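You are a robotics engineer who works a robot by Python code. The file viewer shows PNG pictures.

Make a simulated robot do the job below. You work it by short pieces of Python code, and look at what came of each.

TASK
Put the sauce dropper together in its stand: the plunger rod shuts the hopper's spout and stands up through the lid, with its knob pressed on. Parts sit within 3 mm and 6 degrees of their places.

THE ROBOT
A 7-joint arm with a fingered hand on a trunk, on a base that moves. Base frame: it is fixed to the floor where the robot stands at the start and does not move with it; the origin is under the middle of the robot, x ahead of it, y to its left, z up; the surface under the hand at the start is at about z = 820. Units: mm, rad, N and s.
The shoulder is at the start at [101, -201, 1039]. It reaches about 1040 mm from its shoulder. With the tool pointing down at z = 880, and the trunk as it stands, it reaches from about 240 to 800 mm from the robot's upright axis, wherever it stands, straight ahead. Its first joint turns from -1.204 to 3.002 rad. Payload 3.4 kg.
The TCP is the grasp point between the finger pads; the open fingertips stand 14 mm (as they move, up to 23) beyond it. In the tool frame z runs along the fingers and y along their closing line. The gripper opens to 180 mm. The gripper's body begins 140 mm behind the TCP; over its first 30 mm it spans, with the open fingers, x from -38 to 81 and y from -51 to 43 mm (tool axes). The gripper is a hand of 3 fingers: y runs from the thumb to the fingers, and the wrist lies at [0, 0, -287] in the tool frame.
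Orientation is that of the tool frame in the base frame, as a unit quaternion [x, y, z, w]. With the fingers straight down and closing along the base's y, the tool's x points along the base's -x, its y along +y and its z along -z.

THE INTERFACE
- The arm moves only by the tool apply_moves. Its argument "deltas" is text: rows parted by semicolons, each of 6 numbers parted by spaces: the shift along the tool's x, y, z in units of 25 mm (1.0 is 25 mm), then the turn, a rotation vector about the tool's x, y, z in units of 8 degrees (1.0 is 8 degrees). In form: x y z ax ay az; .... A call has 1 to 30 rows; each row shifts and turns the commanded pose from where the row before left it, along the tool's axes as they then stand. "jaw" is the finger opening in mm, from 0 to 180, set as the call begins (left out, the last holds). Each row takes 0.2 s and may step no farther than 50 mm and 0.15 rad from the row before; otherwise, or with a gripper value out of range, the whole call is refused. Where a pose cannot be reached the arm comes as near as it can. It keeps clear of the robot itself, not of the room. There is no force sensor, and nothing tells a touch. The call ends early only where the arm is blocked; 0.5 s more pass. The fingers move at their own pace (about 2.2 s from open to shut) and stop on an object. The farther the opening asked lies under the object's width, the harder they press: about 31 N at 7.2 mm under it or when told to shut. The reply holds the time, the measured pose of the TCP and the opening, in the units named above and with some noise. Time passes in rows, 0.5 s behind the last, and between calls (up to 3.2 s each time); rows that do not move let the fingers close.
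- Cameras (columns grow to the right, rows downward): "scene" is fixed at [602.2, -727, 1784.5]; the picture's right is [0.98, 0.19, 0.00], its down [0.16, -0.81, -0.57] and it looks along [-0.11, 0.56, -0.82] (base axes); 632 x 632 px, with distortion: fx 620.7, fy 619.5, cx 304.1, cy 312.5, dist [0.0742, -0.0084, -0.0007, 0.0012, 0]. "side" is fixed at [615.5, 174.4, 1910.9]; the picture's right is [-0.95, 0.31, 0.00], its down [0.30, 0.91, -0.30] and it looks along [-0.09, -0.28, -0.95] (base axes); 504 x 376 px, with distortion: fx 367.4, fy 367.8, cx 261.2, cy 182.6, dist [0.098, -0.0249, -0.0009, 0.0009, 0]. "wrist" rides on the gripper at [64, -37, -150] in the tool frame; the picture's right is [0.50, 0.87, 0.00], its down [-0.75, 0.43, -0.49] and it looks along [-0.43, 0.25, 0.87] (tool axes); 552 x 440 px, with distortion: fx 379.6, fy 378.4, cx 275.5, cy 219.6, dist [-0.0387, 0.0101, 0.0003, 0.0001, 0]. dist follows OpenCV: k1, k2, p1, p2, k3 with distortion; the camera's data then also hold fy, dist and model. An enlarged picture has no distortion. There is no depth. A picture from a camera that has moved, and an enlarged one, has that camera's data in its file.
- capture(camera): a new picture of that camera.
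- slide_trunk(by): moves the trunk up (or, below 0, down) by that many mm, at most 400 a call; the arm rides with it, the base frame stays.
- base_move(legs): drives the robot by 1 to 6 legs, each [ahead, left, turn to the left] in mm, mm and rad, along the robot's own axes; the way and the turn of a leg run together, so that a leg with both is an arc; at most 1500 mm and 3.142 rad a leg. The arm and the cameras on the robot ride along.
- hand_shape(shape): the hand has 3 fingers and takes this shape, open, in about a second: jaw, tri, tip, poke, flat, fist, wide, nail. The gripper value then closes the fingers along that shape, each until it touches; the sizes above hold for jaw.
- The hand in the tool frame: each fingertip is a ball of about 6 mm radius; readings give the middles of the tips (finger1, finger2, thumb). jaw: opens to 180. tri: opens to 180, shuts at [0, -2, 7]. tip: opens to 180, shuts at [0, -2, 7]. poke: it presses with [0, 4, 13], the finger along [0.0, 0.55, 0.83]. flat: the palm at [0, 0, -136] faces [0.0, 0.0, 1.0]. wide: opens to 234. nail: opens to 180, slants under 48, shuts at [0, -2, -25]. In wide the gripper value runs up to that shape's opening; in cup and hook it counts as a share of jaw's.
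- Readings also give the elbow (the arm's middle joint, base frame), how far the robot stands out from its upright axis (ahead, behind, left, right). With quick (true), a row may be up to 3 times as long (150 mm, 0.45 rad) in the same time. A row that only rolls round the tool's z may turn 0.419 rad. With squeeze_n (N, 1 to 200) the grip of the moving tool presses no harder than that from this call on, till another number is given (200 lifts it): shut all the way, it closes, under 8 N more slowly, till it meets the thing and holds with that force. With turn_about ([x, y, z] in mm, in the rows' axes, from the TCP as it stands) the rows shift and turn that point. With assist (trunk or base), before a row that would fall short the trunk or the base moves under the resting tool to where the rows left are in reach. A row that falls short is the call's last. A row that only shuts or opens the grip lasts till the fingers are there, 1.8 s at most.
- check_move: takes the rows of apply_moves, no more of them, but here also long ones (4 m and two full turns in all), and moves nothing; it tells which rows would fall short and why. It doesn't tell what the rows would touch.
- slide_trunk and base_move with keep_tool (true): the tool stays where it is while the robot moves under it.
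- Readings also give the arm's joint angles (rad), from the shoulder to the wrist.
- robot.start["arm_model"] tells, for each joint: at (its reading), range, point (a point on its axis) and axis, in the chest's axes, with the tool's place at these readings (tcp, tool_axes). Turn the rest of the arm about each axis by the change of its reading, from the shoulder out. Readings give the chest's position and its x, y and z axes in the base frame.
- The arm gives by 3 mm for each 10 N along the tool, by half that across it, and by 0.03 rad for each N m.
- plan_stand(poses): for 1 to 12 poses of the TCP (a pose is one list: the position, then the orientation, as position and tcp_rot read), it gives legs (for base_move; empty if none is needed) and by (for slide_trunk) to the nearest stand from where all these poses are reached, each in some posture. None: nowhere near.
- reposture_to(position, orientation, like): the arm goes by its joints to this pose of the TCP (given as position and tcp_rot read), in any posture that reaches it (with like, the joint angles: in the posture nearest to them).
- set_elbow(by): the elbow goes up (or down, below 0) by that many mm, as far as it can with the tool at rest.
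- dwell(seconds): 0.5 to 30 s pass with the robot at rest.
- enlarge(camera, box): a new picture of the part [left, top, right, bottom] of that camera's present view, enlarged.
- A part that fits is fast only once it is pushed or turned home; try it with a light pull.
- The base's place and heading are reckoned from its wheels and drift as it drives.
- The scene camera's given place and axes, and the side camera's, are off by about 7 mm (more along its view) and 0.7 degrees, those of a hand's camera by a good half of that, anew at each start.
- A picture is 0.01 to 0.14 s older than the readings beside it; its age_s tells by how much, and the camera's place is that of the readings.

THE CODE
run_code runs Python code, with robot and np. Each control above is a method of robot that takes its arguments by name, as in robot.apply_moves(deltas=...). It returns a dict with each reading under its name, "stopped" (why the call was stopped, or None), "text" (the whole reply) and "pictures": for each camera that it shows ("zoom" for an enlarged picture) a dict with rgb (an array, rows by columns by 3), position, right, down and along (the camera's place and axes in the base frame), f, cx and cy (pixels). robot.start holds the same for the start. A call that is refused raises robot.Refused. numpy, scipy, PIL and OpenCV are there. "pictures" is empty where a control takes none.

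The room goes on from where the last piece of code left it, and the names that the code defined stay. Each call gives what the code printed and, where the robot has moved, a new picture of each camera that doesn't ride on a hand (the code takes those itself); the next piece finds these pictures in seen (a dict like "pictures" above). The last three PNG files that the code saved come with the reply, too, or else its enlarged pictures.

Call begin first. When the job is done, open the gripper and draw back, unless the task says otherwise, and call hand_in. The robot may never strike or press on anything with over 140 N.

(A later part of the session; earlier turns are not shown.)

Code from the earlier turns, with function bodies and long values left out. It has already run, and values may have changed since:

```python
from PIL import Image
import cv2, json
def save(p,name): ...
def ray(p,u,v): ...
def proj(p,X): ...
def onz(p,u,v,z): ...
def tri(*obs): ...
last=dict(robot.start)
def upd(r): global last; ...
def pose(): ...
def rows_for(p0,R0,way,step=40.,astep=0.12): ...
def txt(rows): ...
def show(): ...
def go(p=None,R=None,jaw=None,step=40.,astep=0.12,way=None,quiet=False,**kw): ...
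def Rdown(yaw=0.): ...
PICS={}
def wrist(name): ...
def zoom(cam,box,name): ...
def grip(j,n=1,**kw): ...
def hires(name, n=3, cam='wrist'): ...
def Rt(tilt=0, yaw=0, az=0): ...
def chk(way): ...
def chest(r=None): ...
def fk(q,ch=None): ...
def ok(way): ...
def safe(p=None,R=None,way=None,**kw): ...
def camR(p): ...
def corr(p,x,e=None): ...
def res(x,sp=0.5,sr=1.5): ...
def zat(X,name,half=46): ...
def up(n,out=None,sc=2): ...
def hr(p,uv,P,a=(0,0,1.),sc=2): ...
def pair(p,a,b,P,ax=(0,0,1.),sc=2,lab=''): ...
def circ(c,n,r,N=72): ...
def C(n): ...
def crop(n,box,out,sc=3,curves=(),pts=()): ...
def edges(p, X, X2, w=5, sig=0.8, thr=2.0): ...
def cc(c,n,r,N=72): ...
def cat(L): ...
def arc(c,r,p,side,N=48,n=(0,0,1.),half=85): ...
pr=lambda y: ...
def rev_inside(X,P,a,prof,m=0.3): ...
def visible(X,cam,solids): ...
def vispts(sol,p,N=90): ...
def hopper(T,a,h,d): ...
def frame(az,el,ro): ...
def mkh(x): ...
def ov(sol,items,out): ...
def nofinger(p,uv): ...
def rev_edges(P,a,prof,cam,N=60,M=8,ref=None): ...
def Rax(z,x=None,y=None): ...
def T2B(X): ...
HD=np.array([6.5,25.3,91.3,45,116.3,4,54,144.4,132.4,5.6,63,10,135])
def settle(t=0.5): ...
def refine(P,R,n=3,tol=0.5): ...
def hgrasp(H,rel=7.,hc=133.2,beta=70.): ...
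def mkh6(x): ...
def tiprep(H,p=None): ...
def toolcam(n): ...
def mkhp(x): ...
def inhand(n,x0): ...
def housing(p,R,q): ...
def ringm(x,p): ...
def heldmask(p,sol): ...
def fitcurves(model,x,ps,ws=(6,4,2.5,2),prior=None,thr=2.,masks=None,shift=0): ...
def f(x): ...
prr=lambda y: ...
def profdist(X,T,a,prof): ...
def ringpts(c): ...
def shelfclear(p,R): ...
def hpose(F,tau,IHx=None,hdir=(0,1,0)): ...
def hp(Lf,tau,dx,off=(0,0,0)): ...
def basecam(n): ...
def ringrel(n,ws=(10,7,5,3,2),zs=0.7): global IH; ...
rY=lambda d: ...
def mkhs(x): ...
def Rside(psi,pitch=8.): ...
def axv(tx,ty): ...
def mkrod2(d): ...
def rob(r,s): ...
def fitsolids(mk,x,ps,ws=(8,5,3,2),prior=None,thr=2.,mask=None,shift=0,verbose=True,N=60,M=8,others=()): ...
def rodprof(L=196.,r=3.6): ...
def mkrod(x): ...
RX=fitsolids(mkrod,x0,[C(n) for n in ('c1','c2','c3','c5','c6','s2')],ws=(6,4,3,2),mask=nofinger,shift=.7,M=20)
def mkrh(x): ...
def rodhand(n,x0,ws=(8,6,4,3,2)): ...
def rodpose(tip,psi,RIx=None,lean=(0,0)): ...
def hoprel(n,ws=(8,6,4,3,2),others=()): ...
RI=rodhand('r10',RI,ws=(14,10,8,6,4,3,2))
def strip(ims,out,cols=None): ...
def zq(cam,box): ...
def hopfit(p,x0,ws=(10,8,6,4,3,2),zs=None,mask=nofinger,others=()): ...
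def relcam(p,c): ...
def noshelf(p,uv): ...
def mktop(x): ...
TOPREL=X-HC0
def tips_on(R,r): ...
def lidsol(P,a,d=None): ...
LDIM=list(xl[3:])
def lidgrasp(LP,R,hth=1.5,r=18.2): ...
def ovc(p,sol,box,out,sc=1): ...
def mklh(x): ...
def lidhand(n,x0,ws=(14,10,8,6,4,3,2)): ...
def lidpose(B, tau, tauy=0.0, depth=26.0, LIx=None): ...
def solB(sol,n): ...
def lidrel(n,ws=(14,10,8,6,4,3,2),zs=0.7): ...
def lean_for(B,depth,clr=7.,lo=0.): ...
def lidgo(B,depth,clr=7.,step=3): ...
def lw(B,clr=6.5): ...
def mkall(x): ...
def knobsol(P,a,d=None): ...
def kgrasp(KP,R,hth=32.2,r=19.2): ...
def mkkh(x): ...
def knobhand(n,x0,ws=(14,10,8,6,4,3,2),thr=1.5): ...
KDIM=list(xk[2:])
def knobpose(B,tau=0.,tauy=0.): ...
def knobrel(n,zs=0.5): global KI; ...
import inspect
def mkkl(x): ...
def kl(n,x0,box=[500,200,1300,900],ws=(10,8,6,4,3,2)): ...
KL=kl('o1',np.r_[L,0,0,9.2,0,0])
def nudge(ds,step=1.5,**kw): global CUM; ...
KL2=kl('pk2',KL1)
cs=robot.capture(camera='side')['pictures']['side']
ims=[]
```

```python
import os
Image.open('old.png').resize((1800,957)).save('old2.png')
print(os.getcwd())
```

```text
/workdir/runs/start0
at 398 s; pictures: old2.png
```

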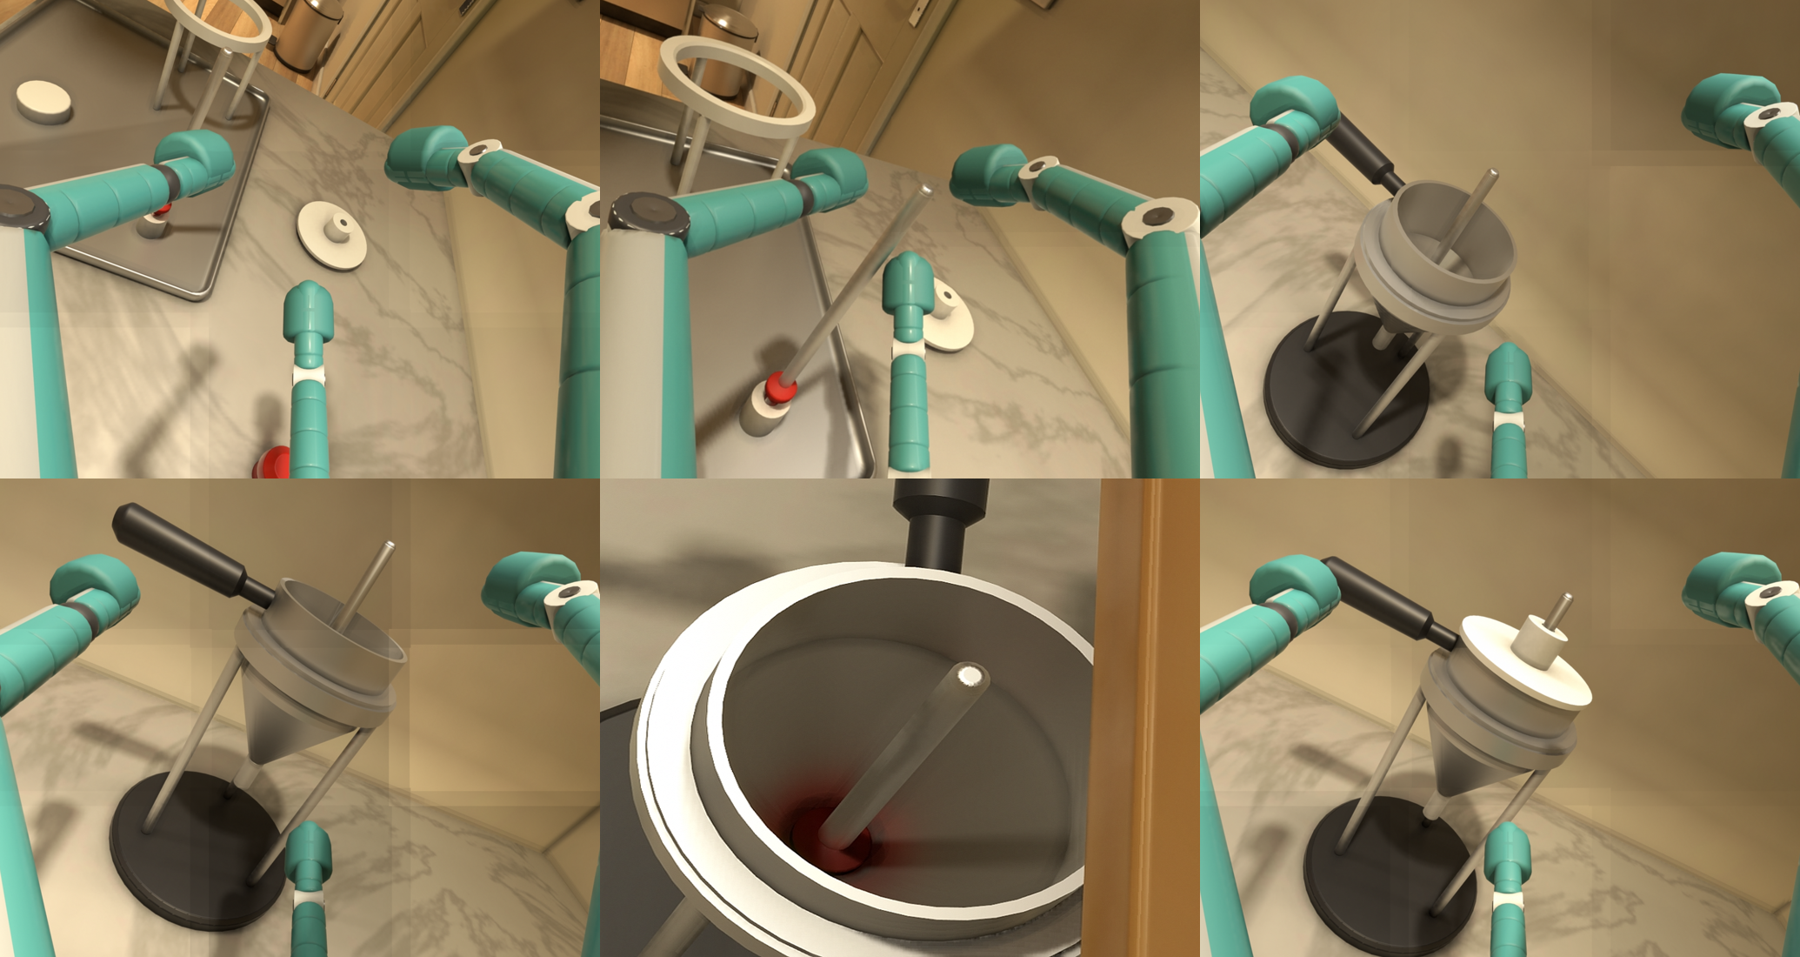

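```python
p,R=pose()
safe([725,-509.5,1160],Rt(33,90),step=10)
r=upd(robot.hand_shape(shape='jaw'));print(r['fingertips'])
grip(62,8,squeeze_n=6)
p,R=pose()
way=[(np.array([725,-509.5,1160.]),Rt(33,y)) for y in (60,30,0,-30)]
print([round(shelfclear(*w),1) for w in way],ok(way))
for w in way: print(w[0]+w[1].apply([64,-37,-150]))
```

```text
t 398.9 pos [ 724.8 -509.8 1160.7] z [0.544, 0.0, -0.839] y [-0.839, 0.004, -0.544] open 0.0 q [-0.431, 2.152, 1.208, 0.97, -1.375, 1.56, -0.054] elbow [267.6, -515.7, 1212.1] stopped None
[[80.2, 46.4, 8.0], [-79.3, 46.1, 8.3], [0.3, -95.8, 7.4]]
62 -> 63.0 [[31.8, 17.8, 7.5], [-31.8, 18.1, 6.8], [0.3, -38.5, 7.4]] None
[np.float64(39.9), np.float64(39.9), np.float64(39.9), np.float64(39.9)] True
[ 643.34 -583.43 1285.82]
[ 612.34 -573.54 1265.69]
[ 589.63 -546.5  1250.94]
[ 581.3  -509.54 1245.54]
at 403 s; pictures: scene, side
```

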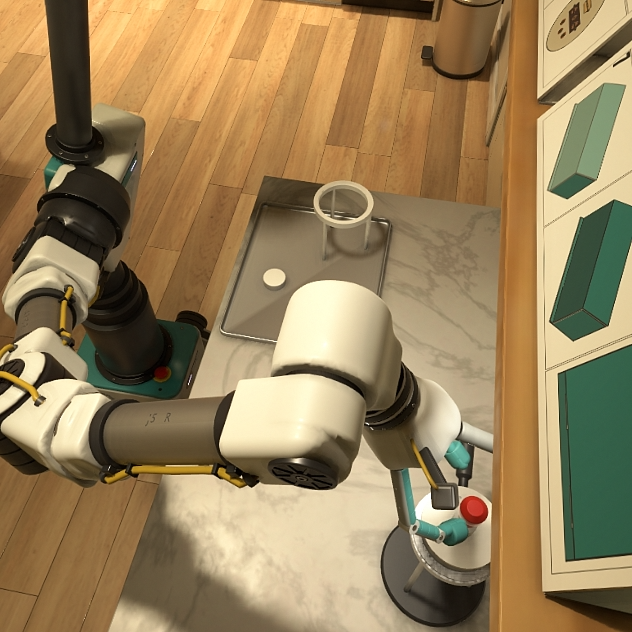

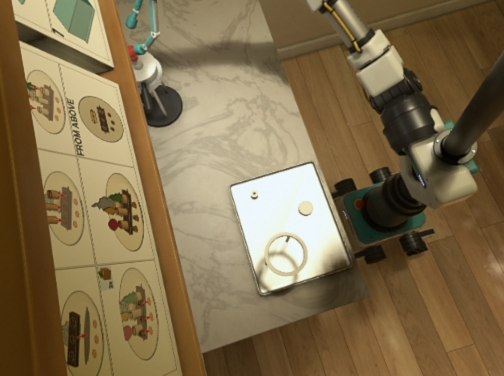

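```python
safe(way=way,astep=0.1)
Rg=Rt(26,-30)
safe(way=[(np.array([733,-509.5,1140.]),Rt(28,-30)),(np.array([734,-509.5,1125.]),Rg)],step=10,astep=0.04)
settle(0.5)
hires('t1',3);KT1=kl('t1',KL,box=[500,350,1300,1100])
print(shelfclear(*pose()))
```

```text
t 408.7 pos [ 725.1 -509.4 1160.8] z [0.545, 0.005, -0.838] y [0.416, 0.866, 0.276] open 63.4 q [-0.408, 2.152, 1.154, 0.977, -1.34, 1.534, 2.032] elbow [260.4, -517.3, 1215.0] stopped None
t 410.2 pos [ 735.4 -511.7 1125.3] z [0.439, -0.004, -0.899] y [0.45, 0.867, 0.215] open 63.4 q [-0.497, 2.222, 1.159, 0.867, -1.335, 1.6, 1.991] elbow [291.3, -500.6, 1214.5] stopped None
fit [736.32, -511.72, 1063.13, -0.06, -0.04, 9.63, -0.23, 0.01] shifts [0. 0.] med 0.25 n 920
26.071137607187694
at 411 s; pictures: scene, side, t1.png
```

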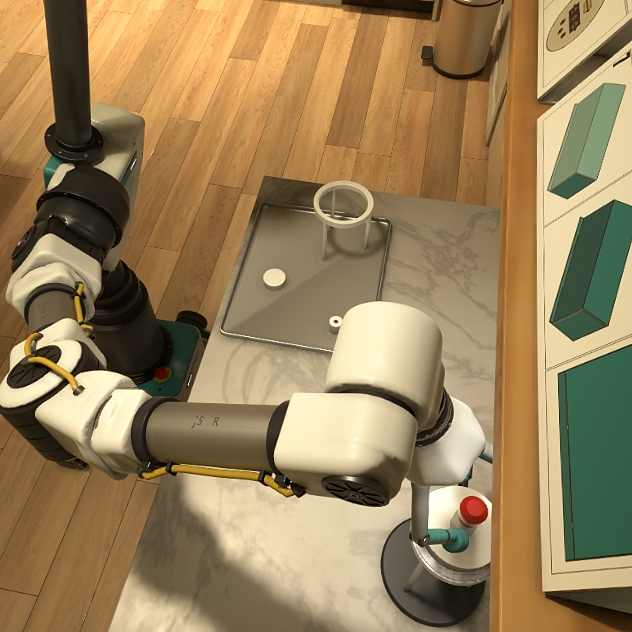

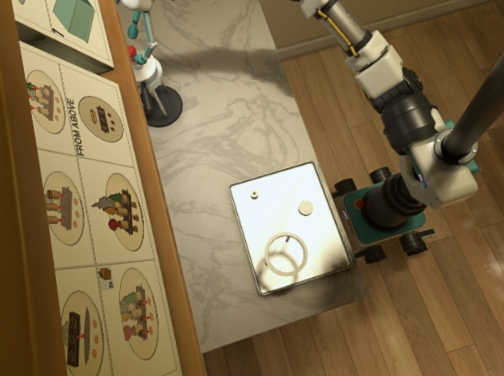

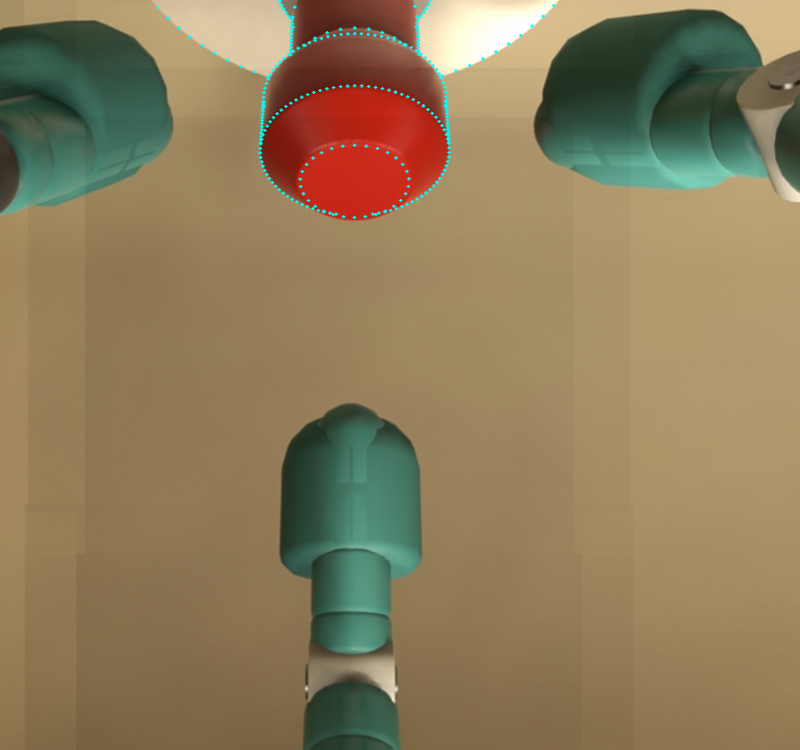

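```python
Rg=Rt(25.5,-30)
F=KT1[:3]+KT1[3:6]
safe(F+[-0.2,0,28.1],Rg,step=5,astep=0.02)
settle(0.5)
hires('t2',3);KT2=kl('t2',KT1,box=[500,150,1300,900])
F=KT2[:3]+KT2[3:6];P,R=pose();print('TCP-foot',P-F)
zoom('side',[110,30,170,90],'sd2')
```

```text
t 412.5 pos [ 735.1 -509.5 1099.2] z [0.435, 0.002, -0.901] y [0.453, 0.864, 0.22] open 63.4 q [-0.513, 2.182, 1.143, 0.932, -1.33, 1.56, 2.019] elbow [284.1, -511.2, 1204.3] stopped None
fit [734.97, -511.11, 1061.68, -0.04, -0.04, 9.6, -0.2, 0.11] shifts [0. 0.] med 0.24 n 906
TCP-foot [ 0.07  0.15 28.12]
at 413 s; pictures: scene, side, t2.png, sd2.png
```

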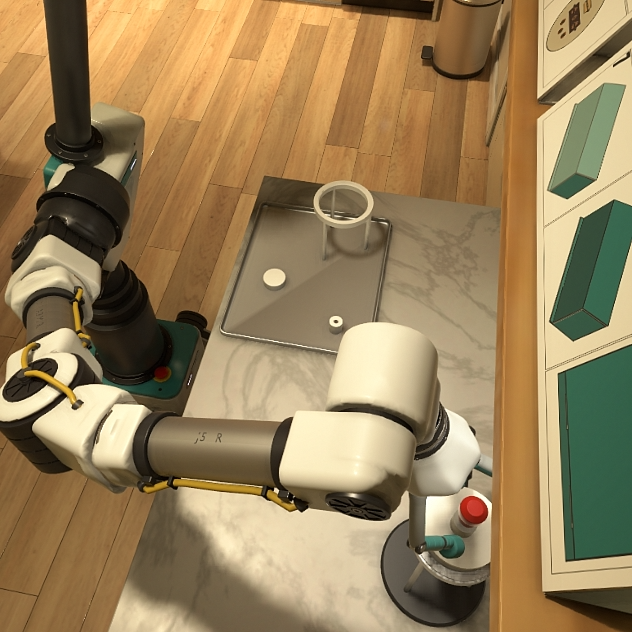

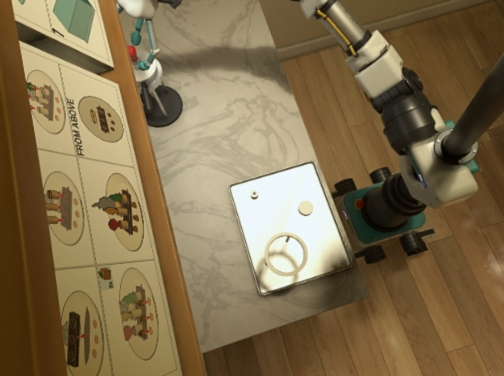

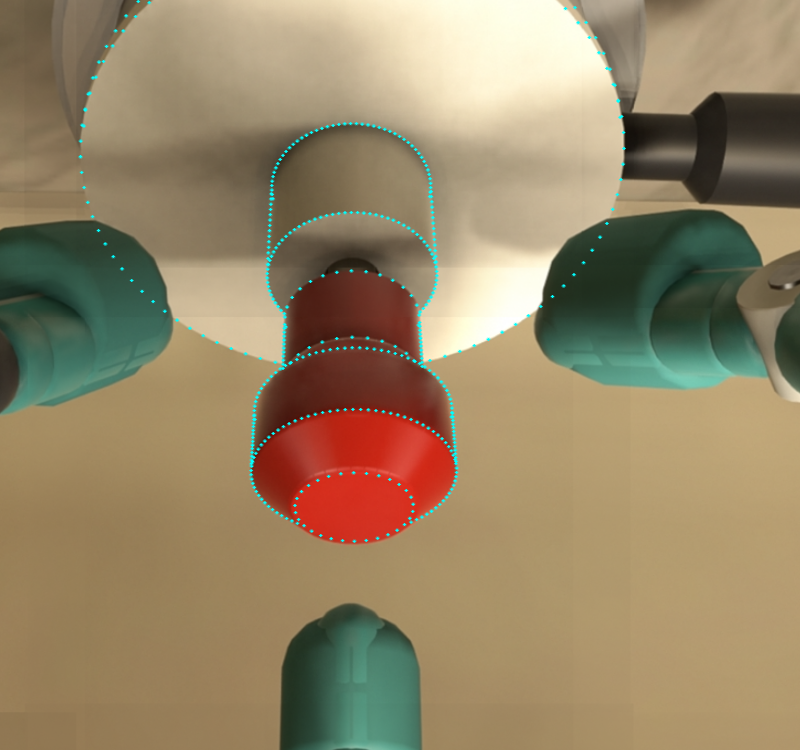

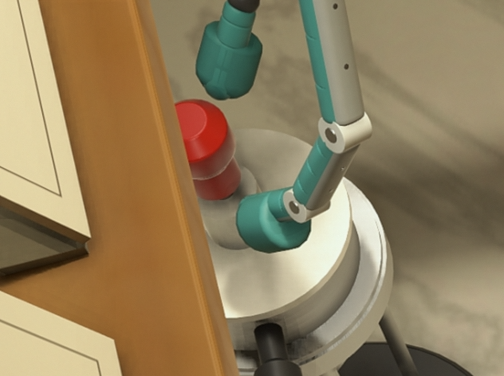

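```python
grip(0,10,squeeze_n=6)
settle(0.7);print(last['opening'],last['fingertips'])
hires('t3',3);KT3=kl('t3',KT2,box=[500,100,1300,850])
Rp=pose()[1];PS=pose()[0];CUM=np.zeros(3)
nudge([[0,0,7.0]],step=1.5)
x0=KT3.copy();x0[5]+=7
hires('t4',3);KT4=kl('t4',x0,box=[500,100,1300,850])
```

```text
0 -> 28.9 [[17.8, 9.7, 6.0], [-16.9, 9.8, 6.7], [-0.2, -19.2, 7.0]] None
28.9 [[17.8, 9.7, 6.0], [-16.9, 9.8, 6.7], [-0.2, -19.2, 7.0]]
fit [732.04, -510.29, 1068.91, -0.07, 0.54, 6.84, 0.91, 1.53] shifts [-0. -0.] med 1.06 n 502
cum [0. 0. 7.] moved [-0.5 -0.5  6.4] ball [ 729.41 -526.38 1097.34] tip [-0.2, -19.2, 7.0] ang 0.00 None
fit [735.62, -509.42, 1063.02, -0.12, 0.52, 17.33, -0.19, 0.6] shifts [-0.  0.] med 0.25 n 844
at 418 s; pictures: scene, side, t3.png, t4.png
```

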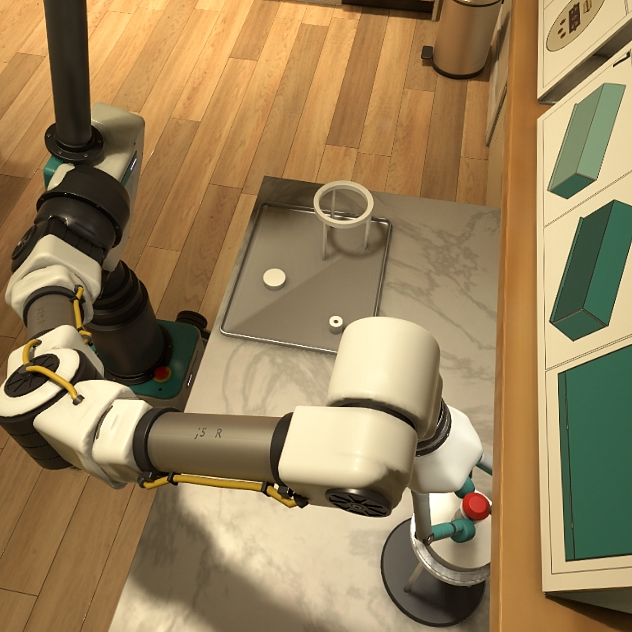

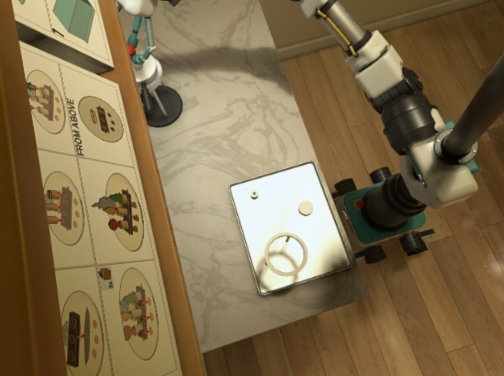

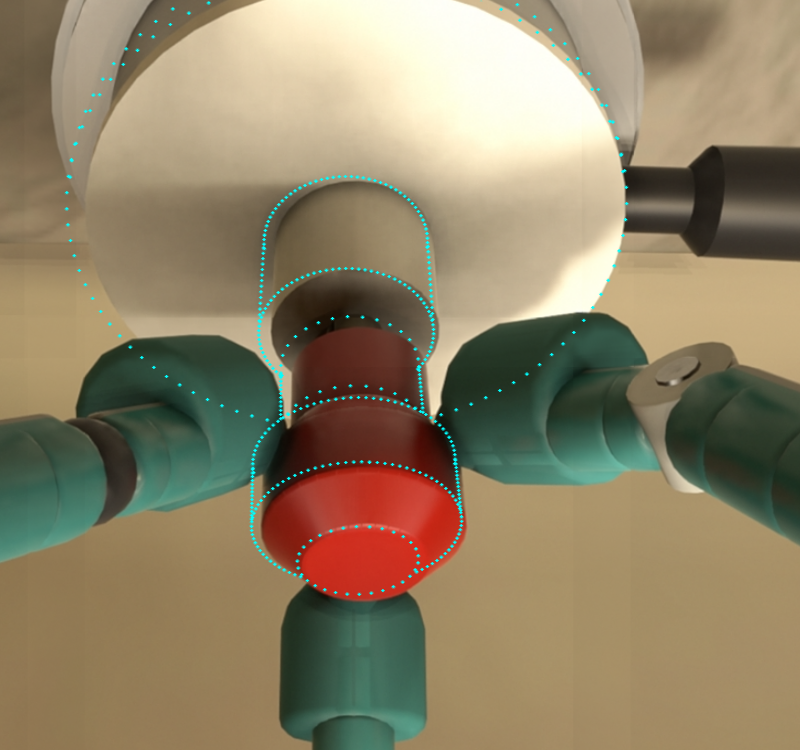

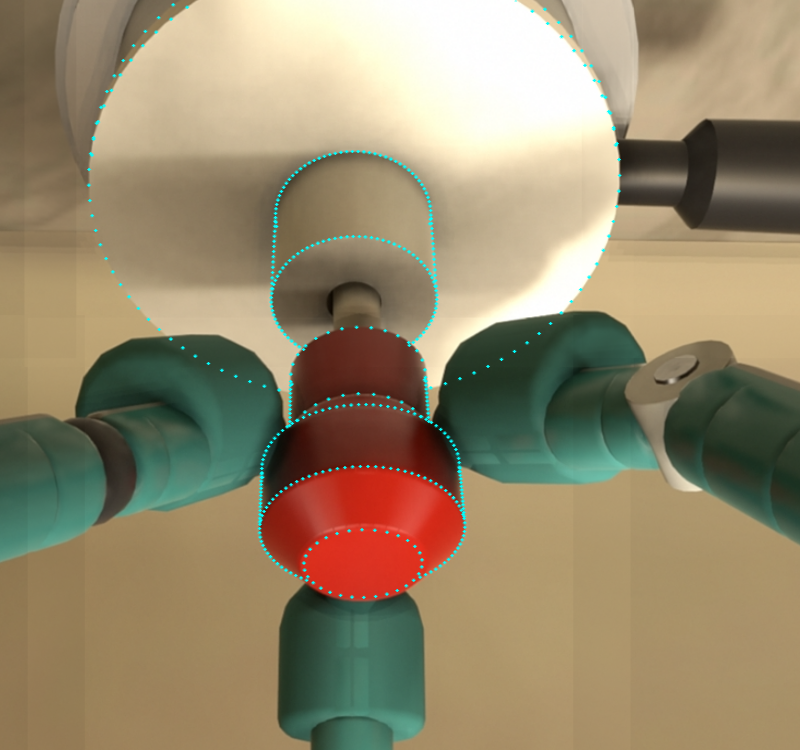

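```python
nudge([[0.1,-0.5,3.0],[0,0,11.5]],step=2)
x0=KT4.copy();x0[5]+=14.5
hires('t5',3);KT5=kl('t5',x0,box=[500,100,1300,850],ws=(20,14,10,8,6,4,3,2))
zoom('wrist',[235,80,335,180],'t5z')
```

```text
cum [ 0.1 -0.5 21.5] moved [ 0.  -2.7 22. ] ball [ 729.94 -528.59 1112.95] tip [-0.2, -19.2, 7.0] ang 0.11 None
fit [737.02, -510.33, 1063.1, -0.35, -0.44, 32.48, -0.39, -0.11] shifts [0. 0.] med 0.25 n 920
at 421 s; pictures: scene, side, t5.png, t5z.png
```

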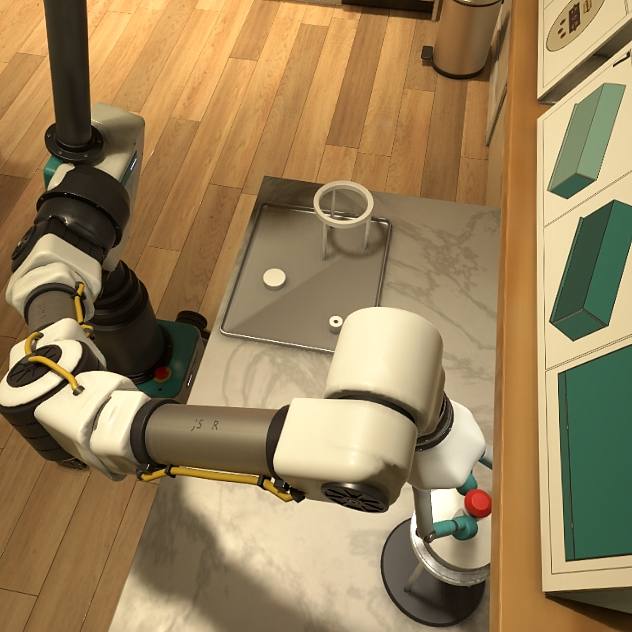

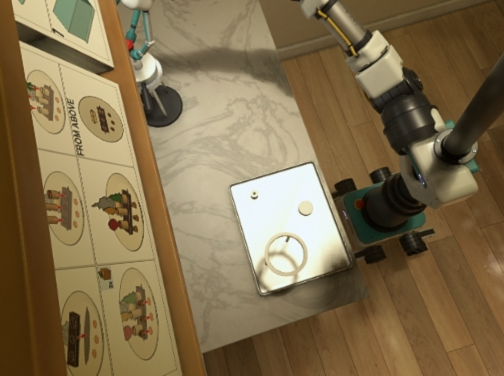

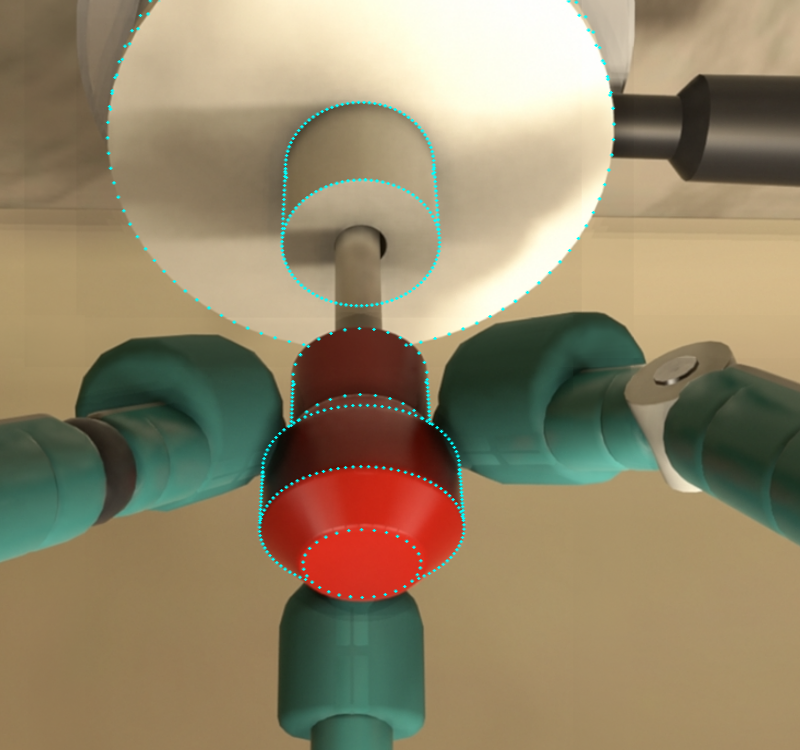

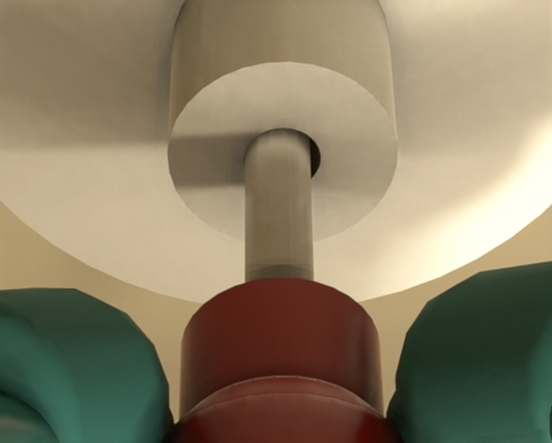

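```python
zoom('wrist',[260,100,310,160],'t5y')
p=basecam('t5y');im=np.asarray(p['rgb']).copy()
k=2;im=cv2.resize(im,None,fx=k,fy=k,interpolation=cv2.INTER_CUBIC);im2=im.copy()
c=KT5[:3]+np.r_[KT5[3:5],0]
th=np.linspace(0,2*np.pi,40)
for z,r in [(0,3.75),(20.8,3.75),(22.8,2.0)]:
    pts=c+np.c_[r*np.cos(th),r*np.sin(th),z+0*th]
    for u in proj(p,pts): cv2.circle(im2,(int(u[0]*k),int(u[1]*k)),2,(0,255,255),-1)
strip([im,im2],'cmp')
```

```text
at 421 s; pictures: t5y.png
```

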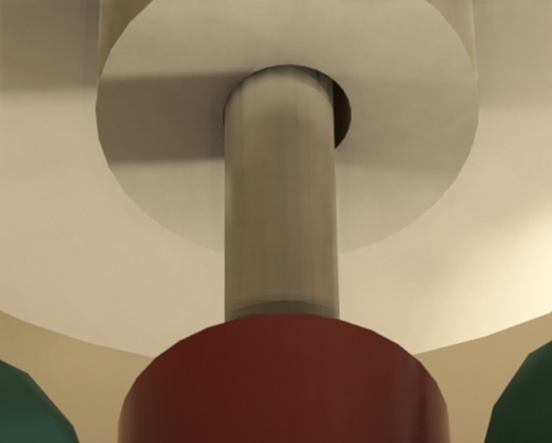

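View /workdir/runs/start0/cmp.png

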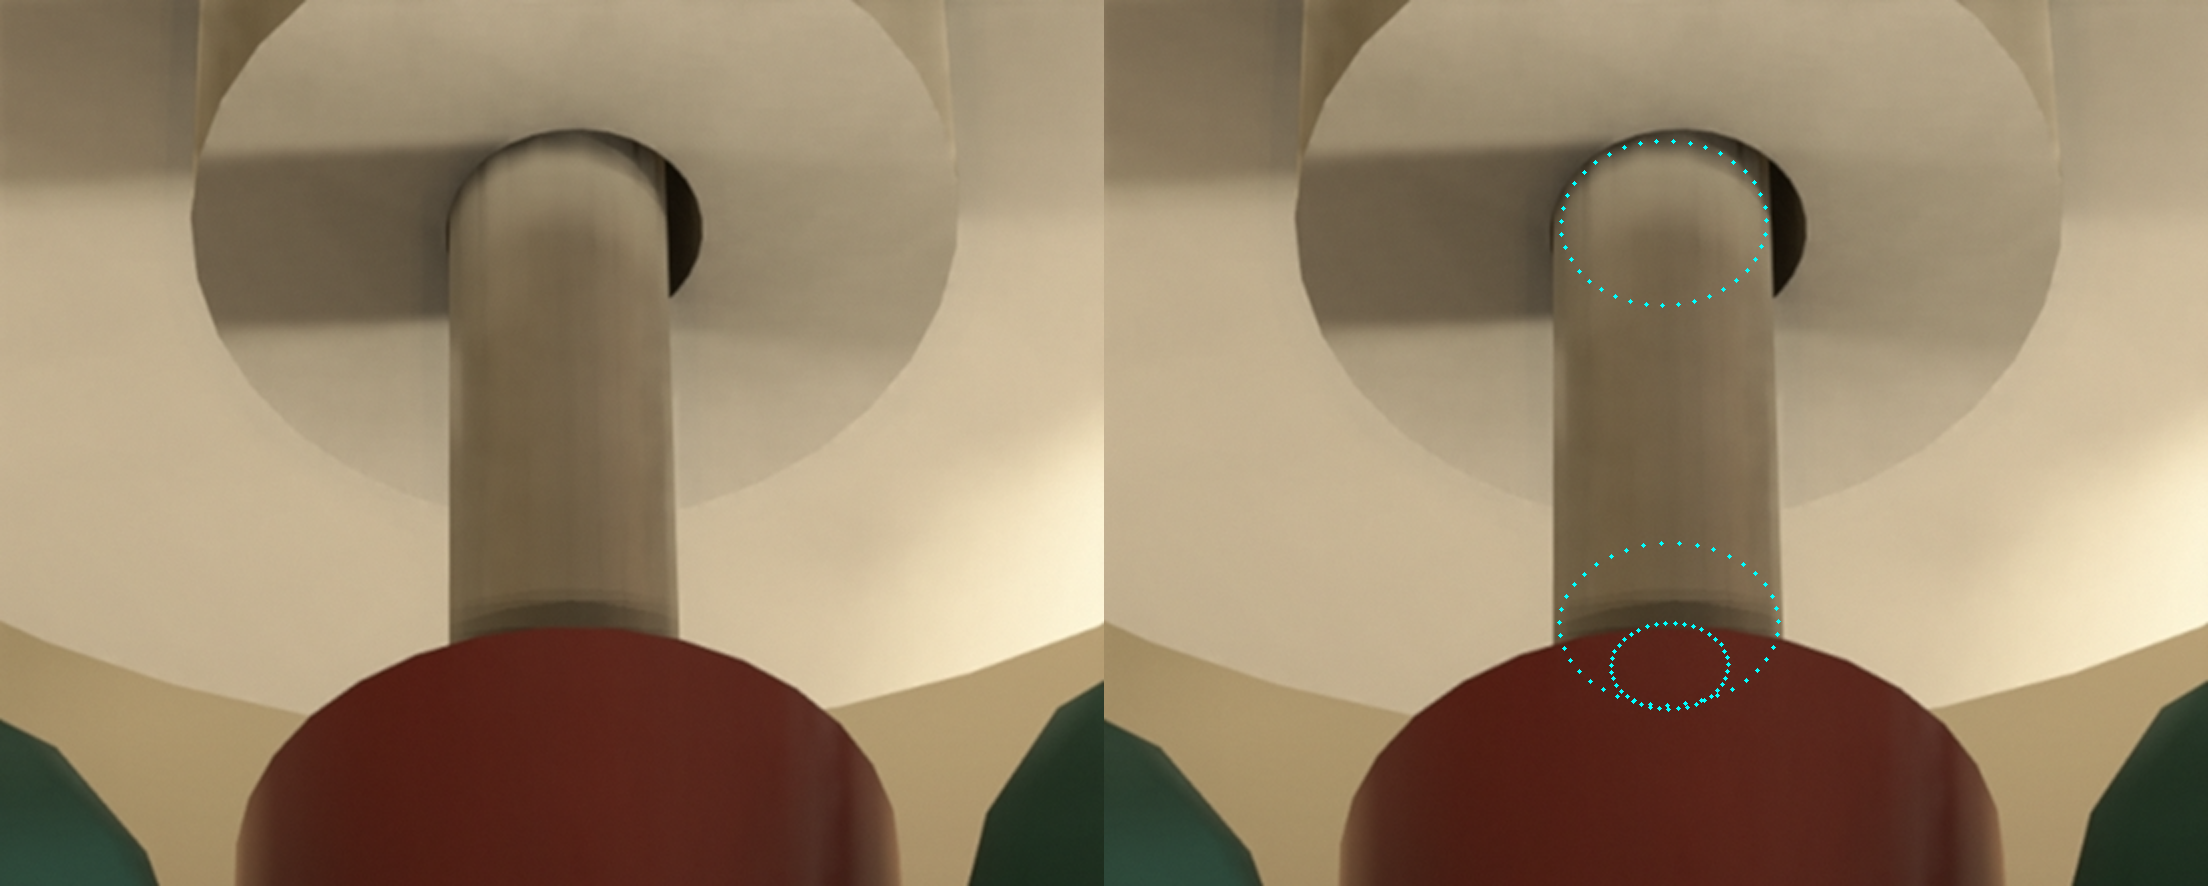

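```python
nudge([[0.2,0.4,3.0]],step=1.5)
x0=KT5.copy();x0[5]+=3
hires('t6',3);KT6=kl('t6',x0,box=[500,100,1300,850],ws=(20,14,10,8,6,4,3,2))
zoom('wrist',[260,100,310,160],'t6y')
p=basecam('t6y');im=np.asarray(p['rgb']).copy()
k=1.6;im=cv2.resize(im,None,fx=k,fy=k,interpolation=cv2.INTER_CUBIC);im2=im.copy()
c=KT6[:3]+np.r_[KT6[3:5],0]
for z,r in [(0,3.75),(20.8,3.75),(22.8,2.0)]:
    pts=c+np.c_[r*np.cos(th),r*np.sin(th),z+0*th]
    for u in proj(p,pts): cv2.circle(im2,(int(u[0]*k),int(u[1]*k)),2,(0,255,255),-1)
Image.fromarray(np.hstack([im,im2])).save('cmp2.png')
```

```text
cum [ 0.3 -0.1 24.5] moved [-0.8 -2.4 23.8] ball [ 729.14 -528.29 1114.75] tip [-0.2, -19.2, 7.0] ang 0.11 None
fit [735.81, -510.65, 1062.36, -0.35, -0.07, 35.2, -0.1, 0.4] shifts [-0.  0.] med 0.25 n 898
at 421 s; pictures: scene, side, t6.png, t6y.png, cmp2.png
```

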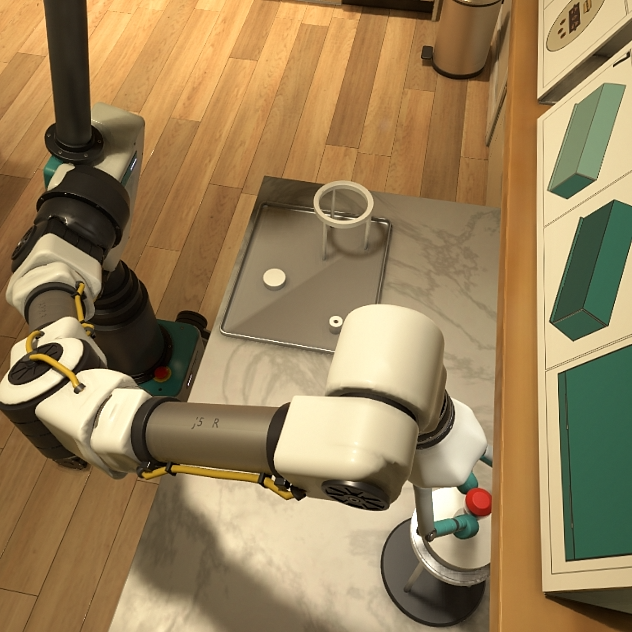

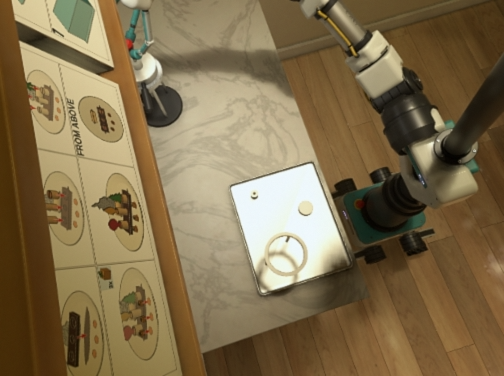

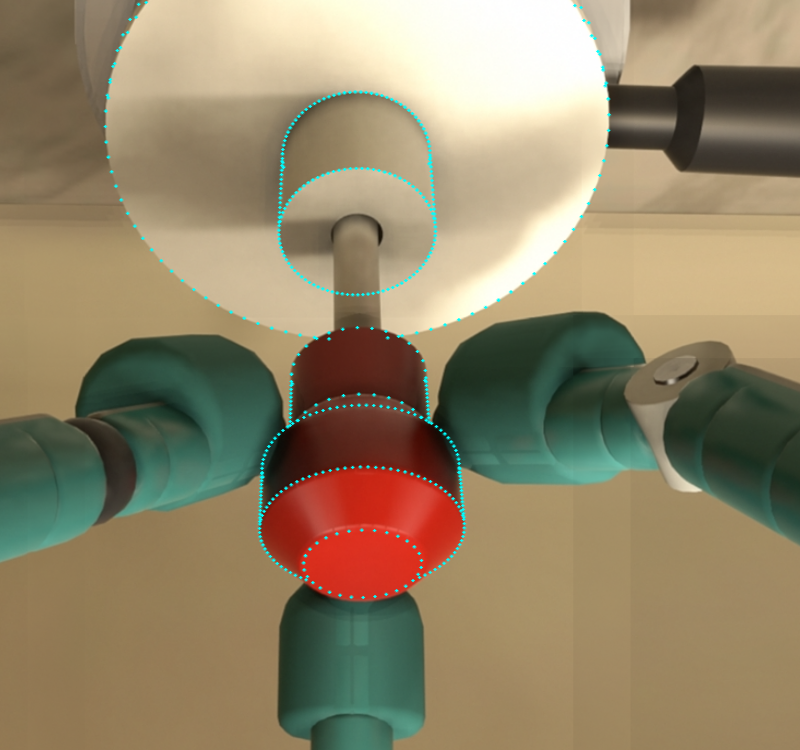

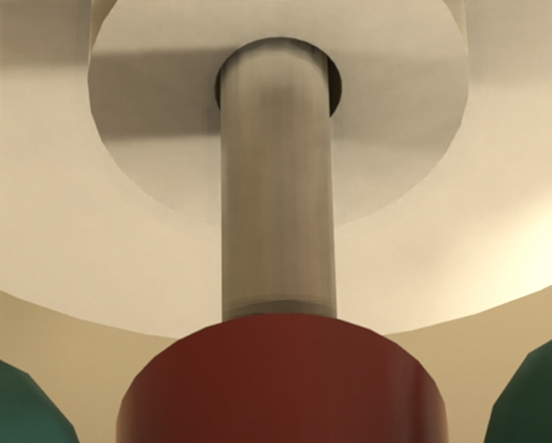

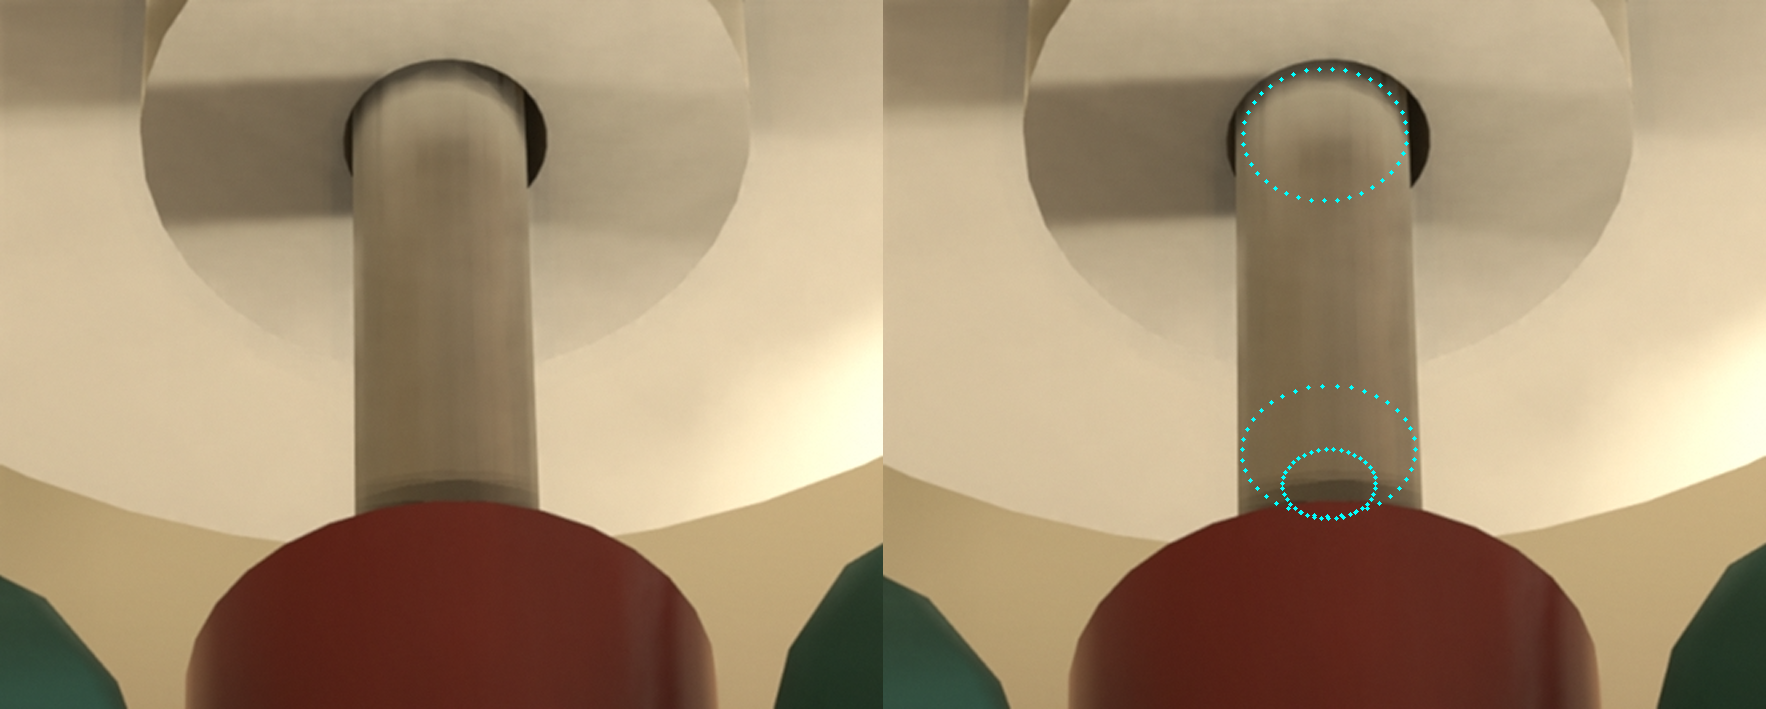

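View /workdir/runs/start0/cmp2.png

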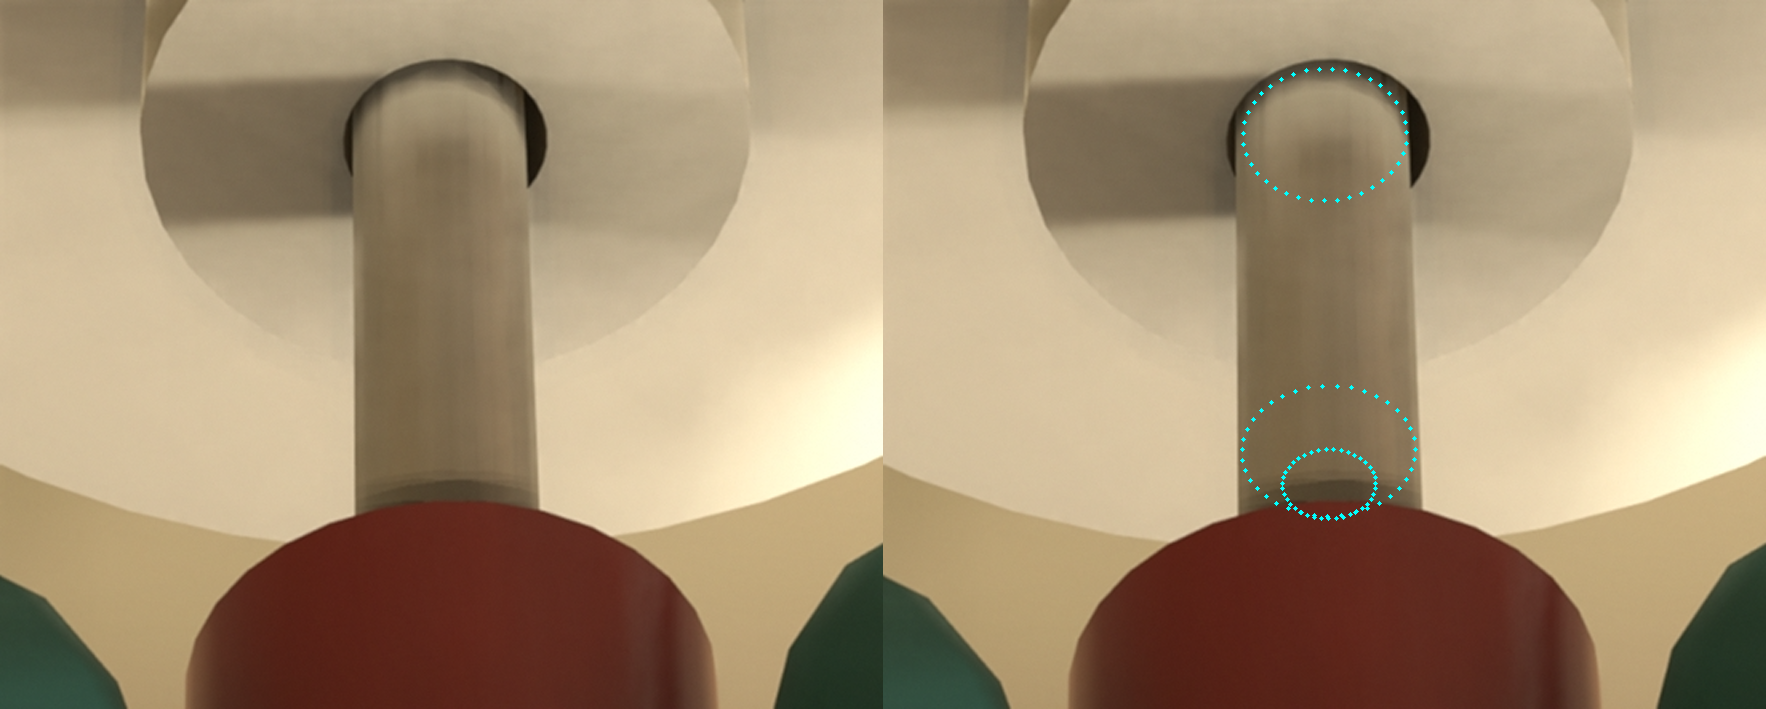

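```python
nudge([[0.2,0.0,-14.0]],step=2)
x0=KT6.copy();x0[5]-=14
hires('t7',3);KT7=kl('t7',x0,box=[500,100,1300,850],ws=(20,14,10,8,6,4,3,2))
```

```text
cum [ 0.5 -0.1 10.5] moved [ 0.1 -1.9 10.4] ball [ 730.04 -527.81 1101.38] tip [-0.2, -19.2, 7.0] ang 0.20 None
fit [736.34, -510.91, 1063.25, -0.18, 0.53, 21.09, -0.12, 0.66] shifts [-0.  0.] med 0.24 n 854
at 423 s; pictures: scene, side, t7.png
```

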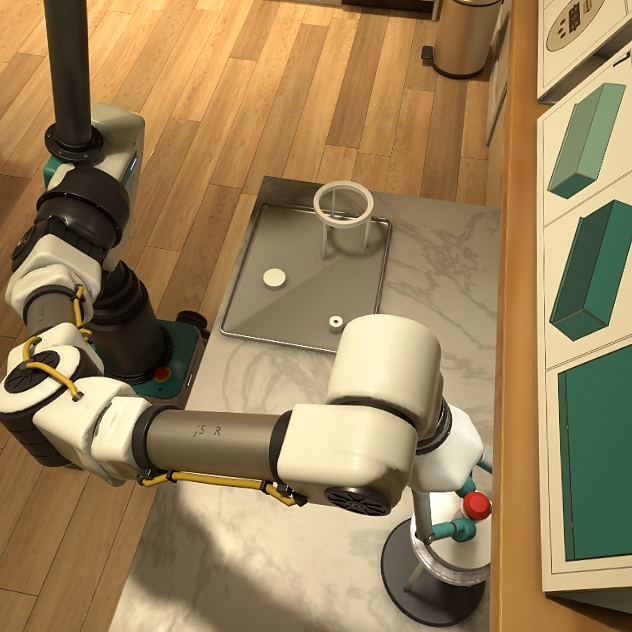

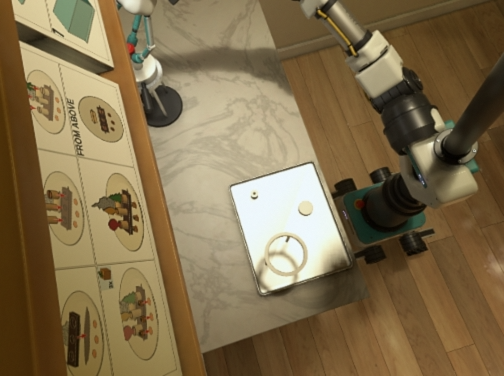

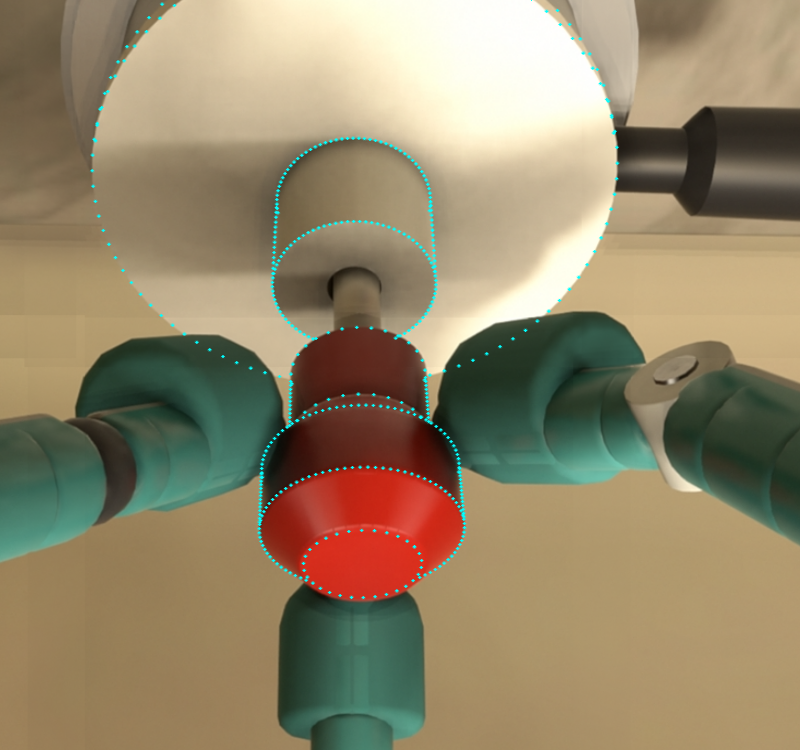

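```python
nudge([[0.1,-0.7,-12.3]],step=1.5)
x0=KT7.copy();x0[5]=9.6
hires('t8',3);KT8=kl('t8',x0,box=[500,100,1300,850],ws=(20,14,10,8,6,4,3,2))
grip(70,4);settle(0.5)
hires('t9',3);KT9=kl('t9',KT8,box=[500,100,1300,850],ws=(20,14,10,8,6,4,3,2))
```

```text
cum [ 0.6 -0.8 -1.8] moved [-2.  -3.6 -1.3] ball [ 727.94 -529.49 1089.65] tip [-0.2, -19.2, 7.0] ang 0.11 None
fit [735.48, -511.5, 1063.12, -0.33, -0.25, 9.27, -0.91, -0.2] shifts [-0. -0.] med 0.25 n 819
70 -> 70.9 [[35.6, 21.4, 7.3], [-35.2, 19.3, 8.0], [0.6, -41.5, 6.1]] None
fit [735.56, -511.58, 1063.1, -0.18, 0.5, 9.78, -0.24, 0.53] shifts [-0.  0.] med 0.26 n 908
at 428 s; pictures: scene, side, t8.png, t9.png
```

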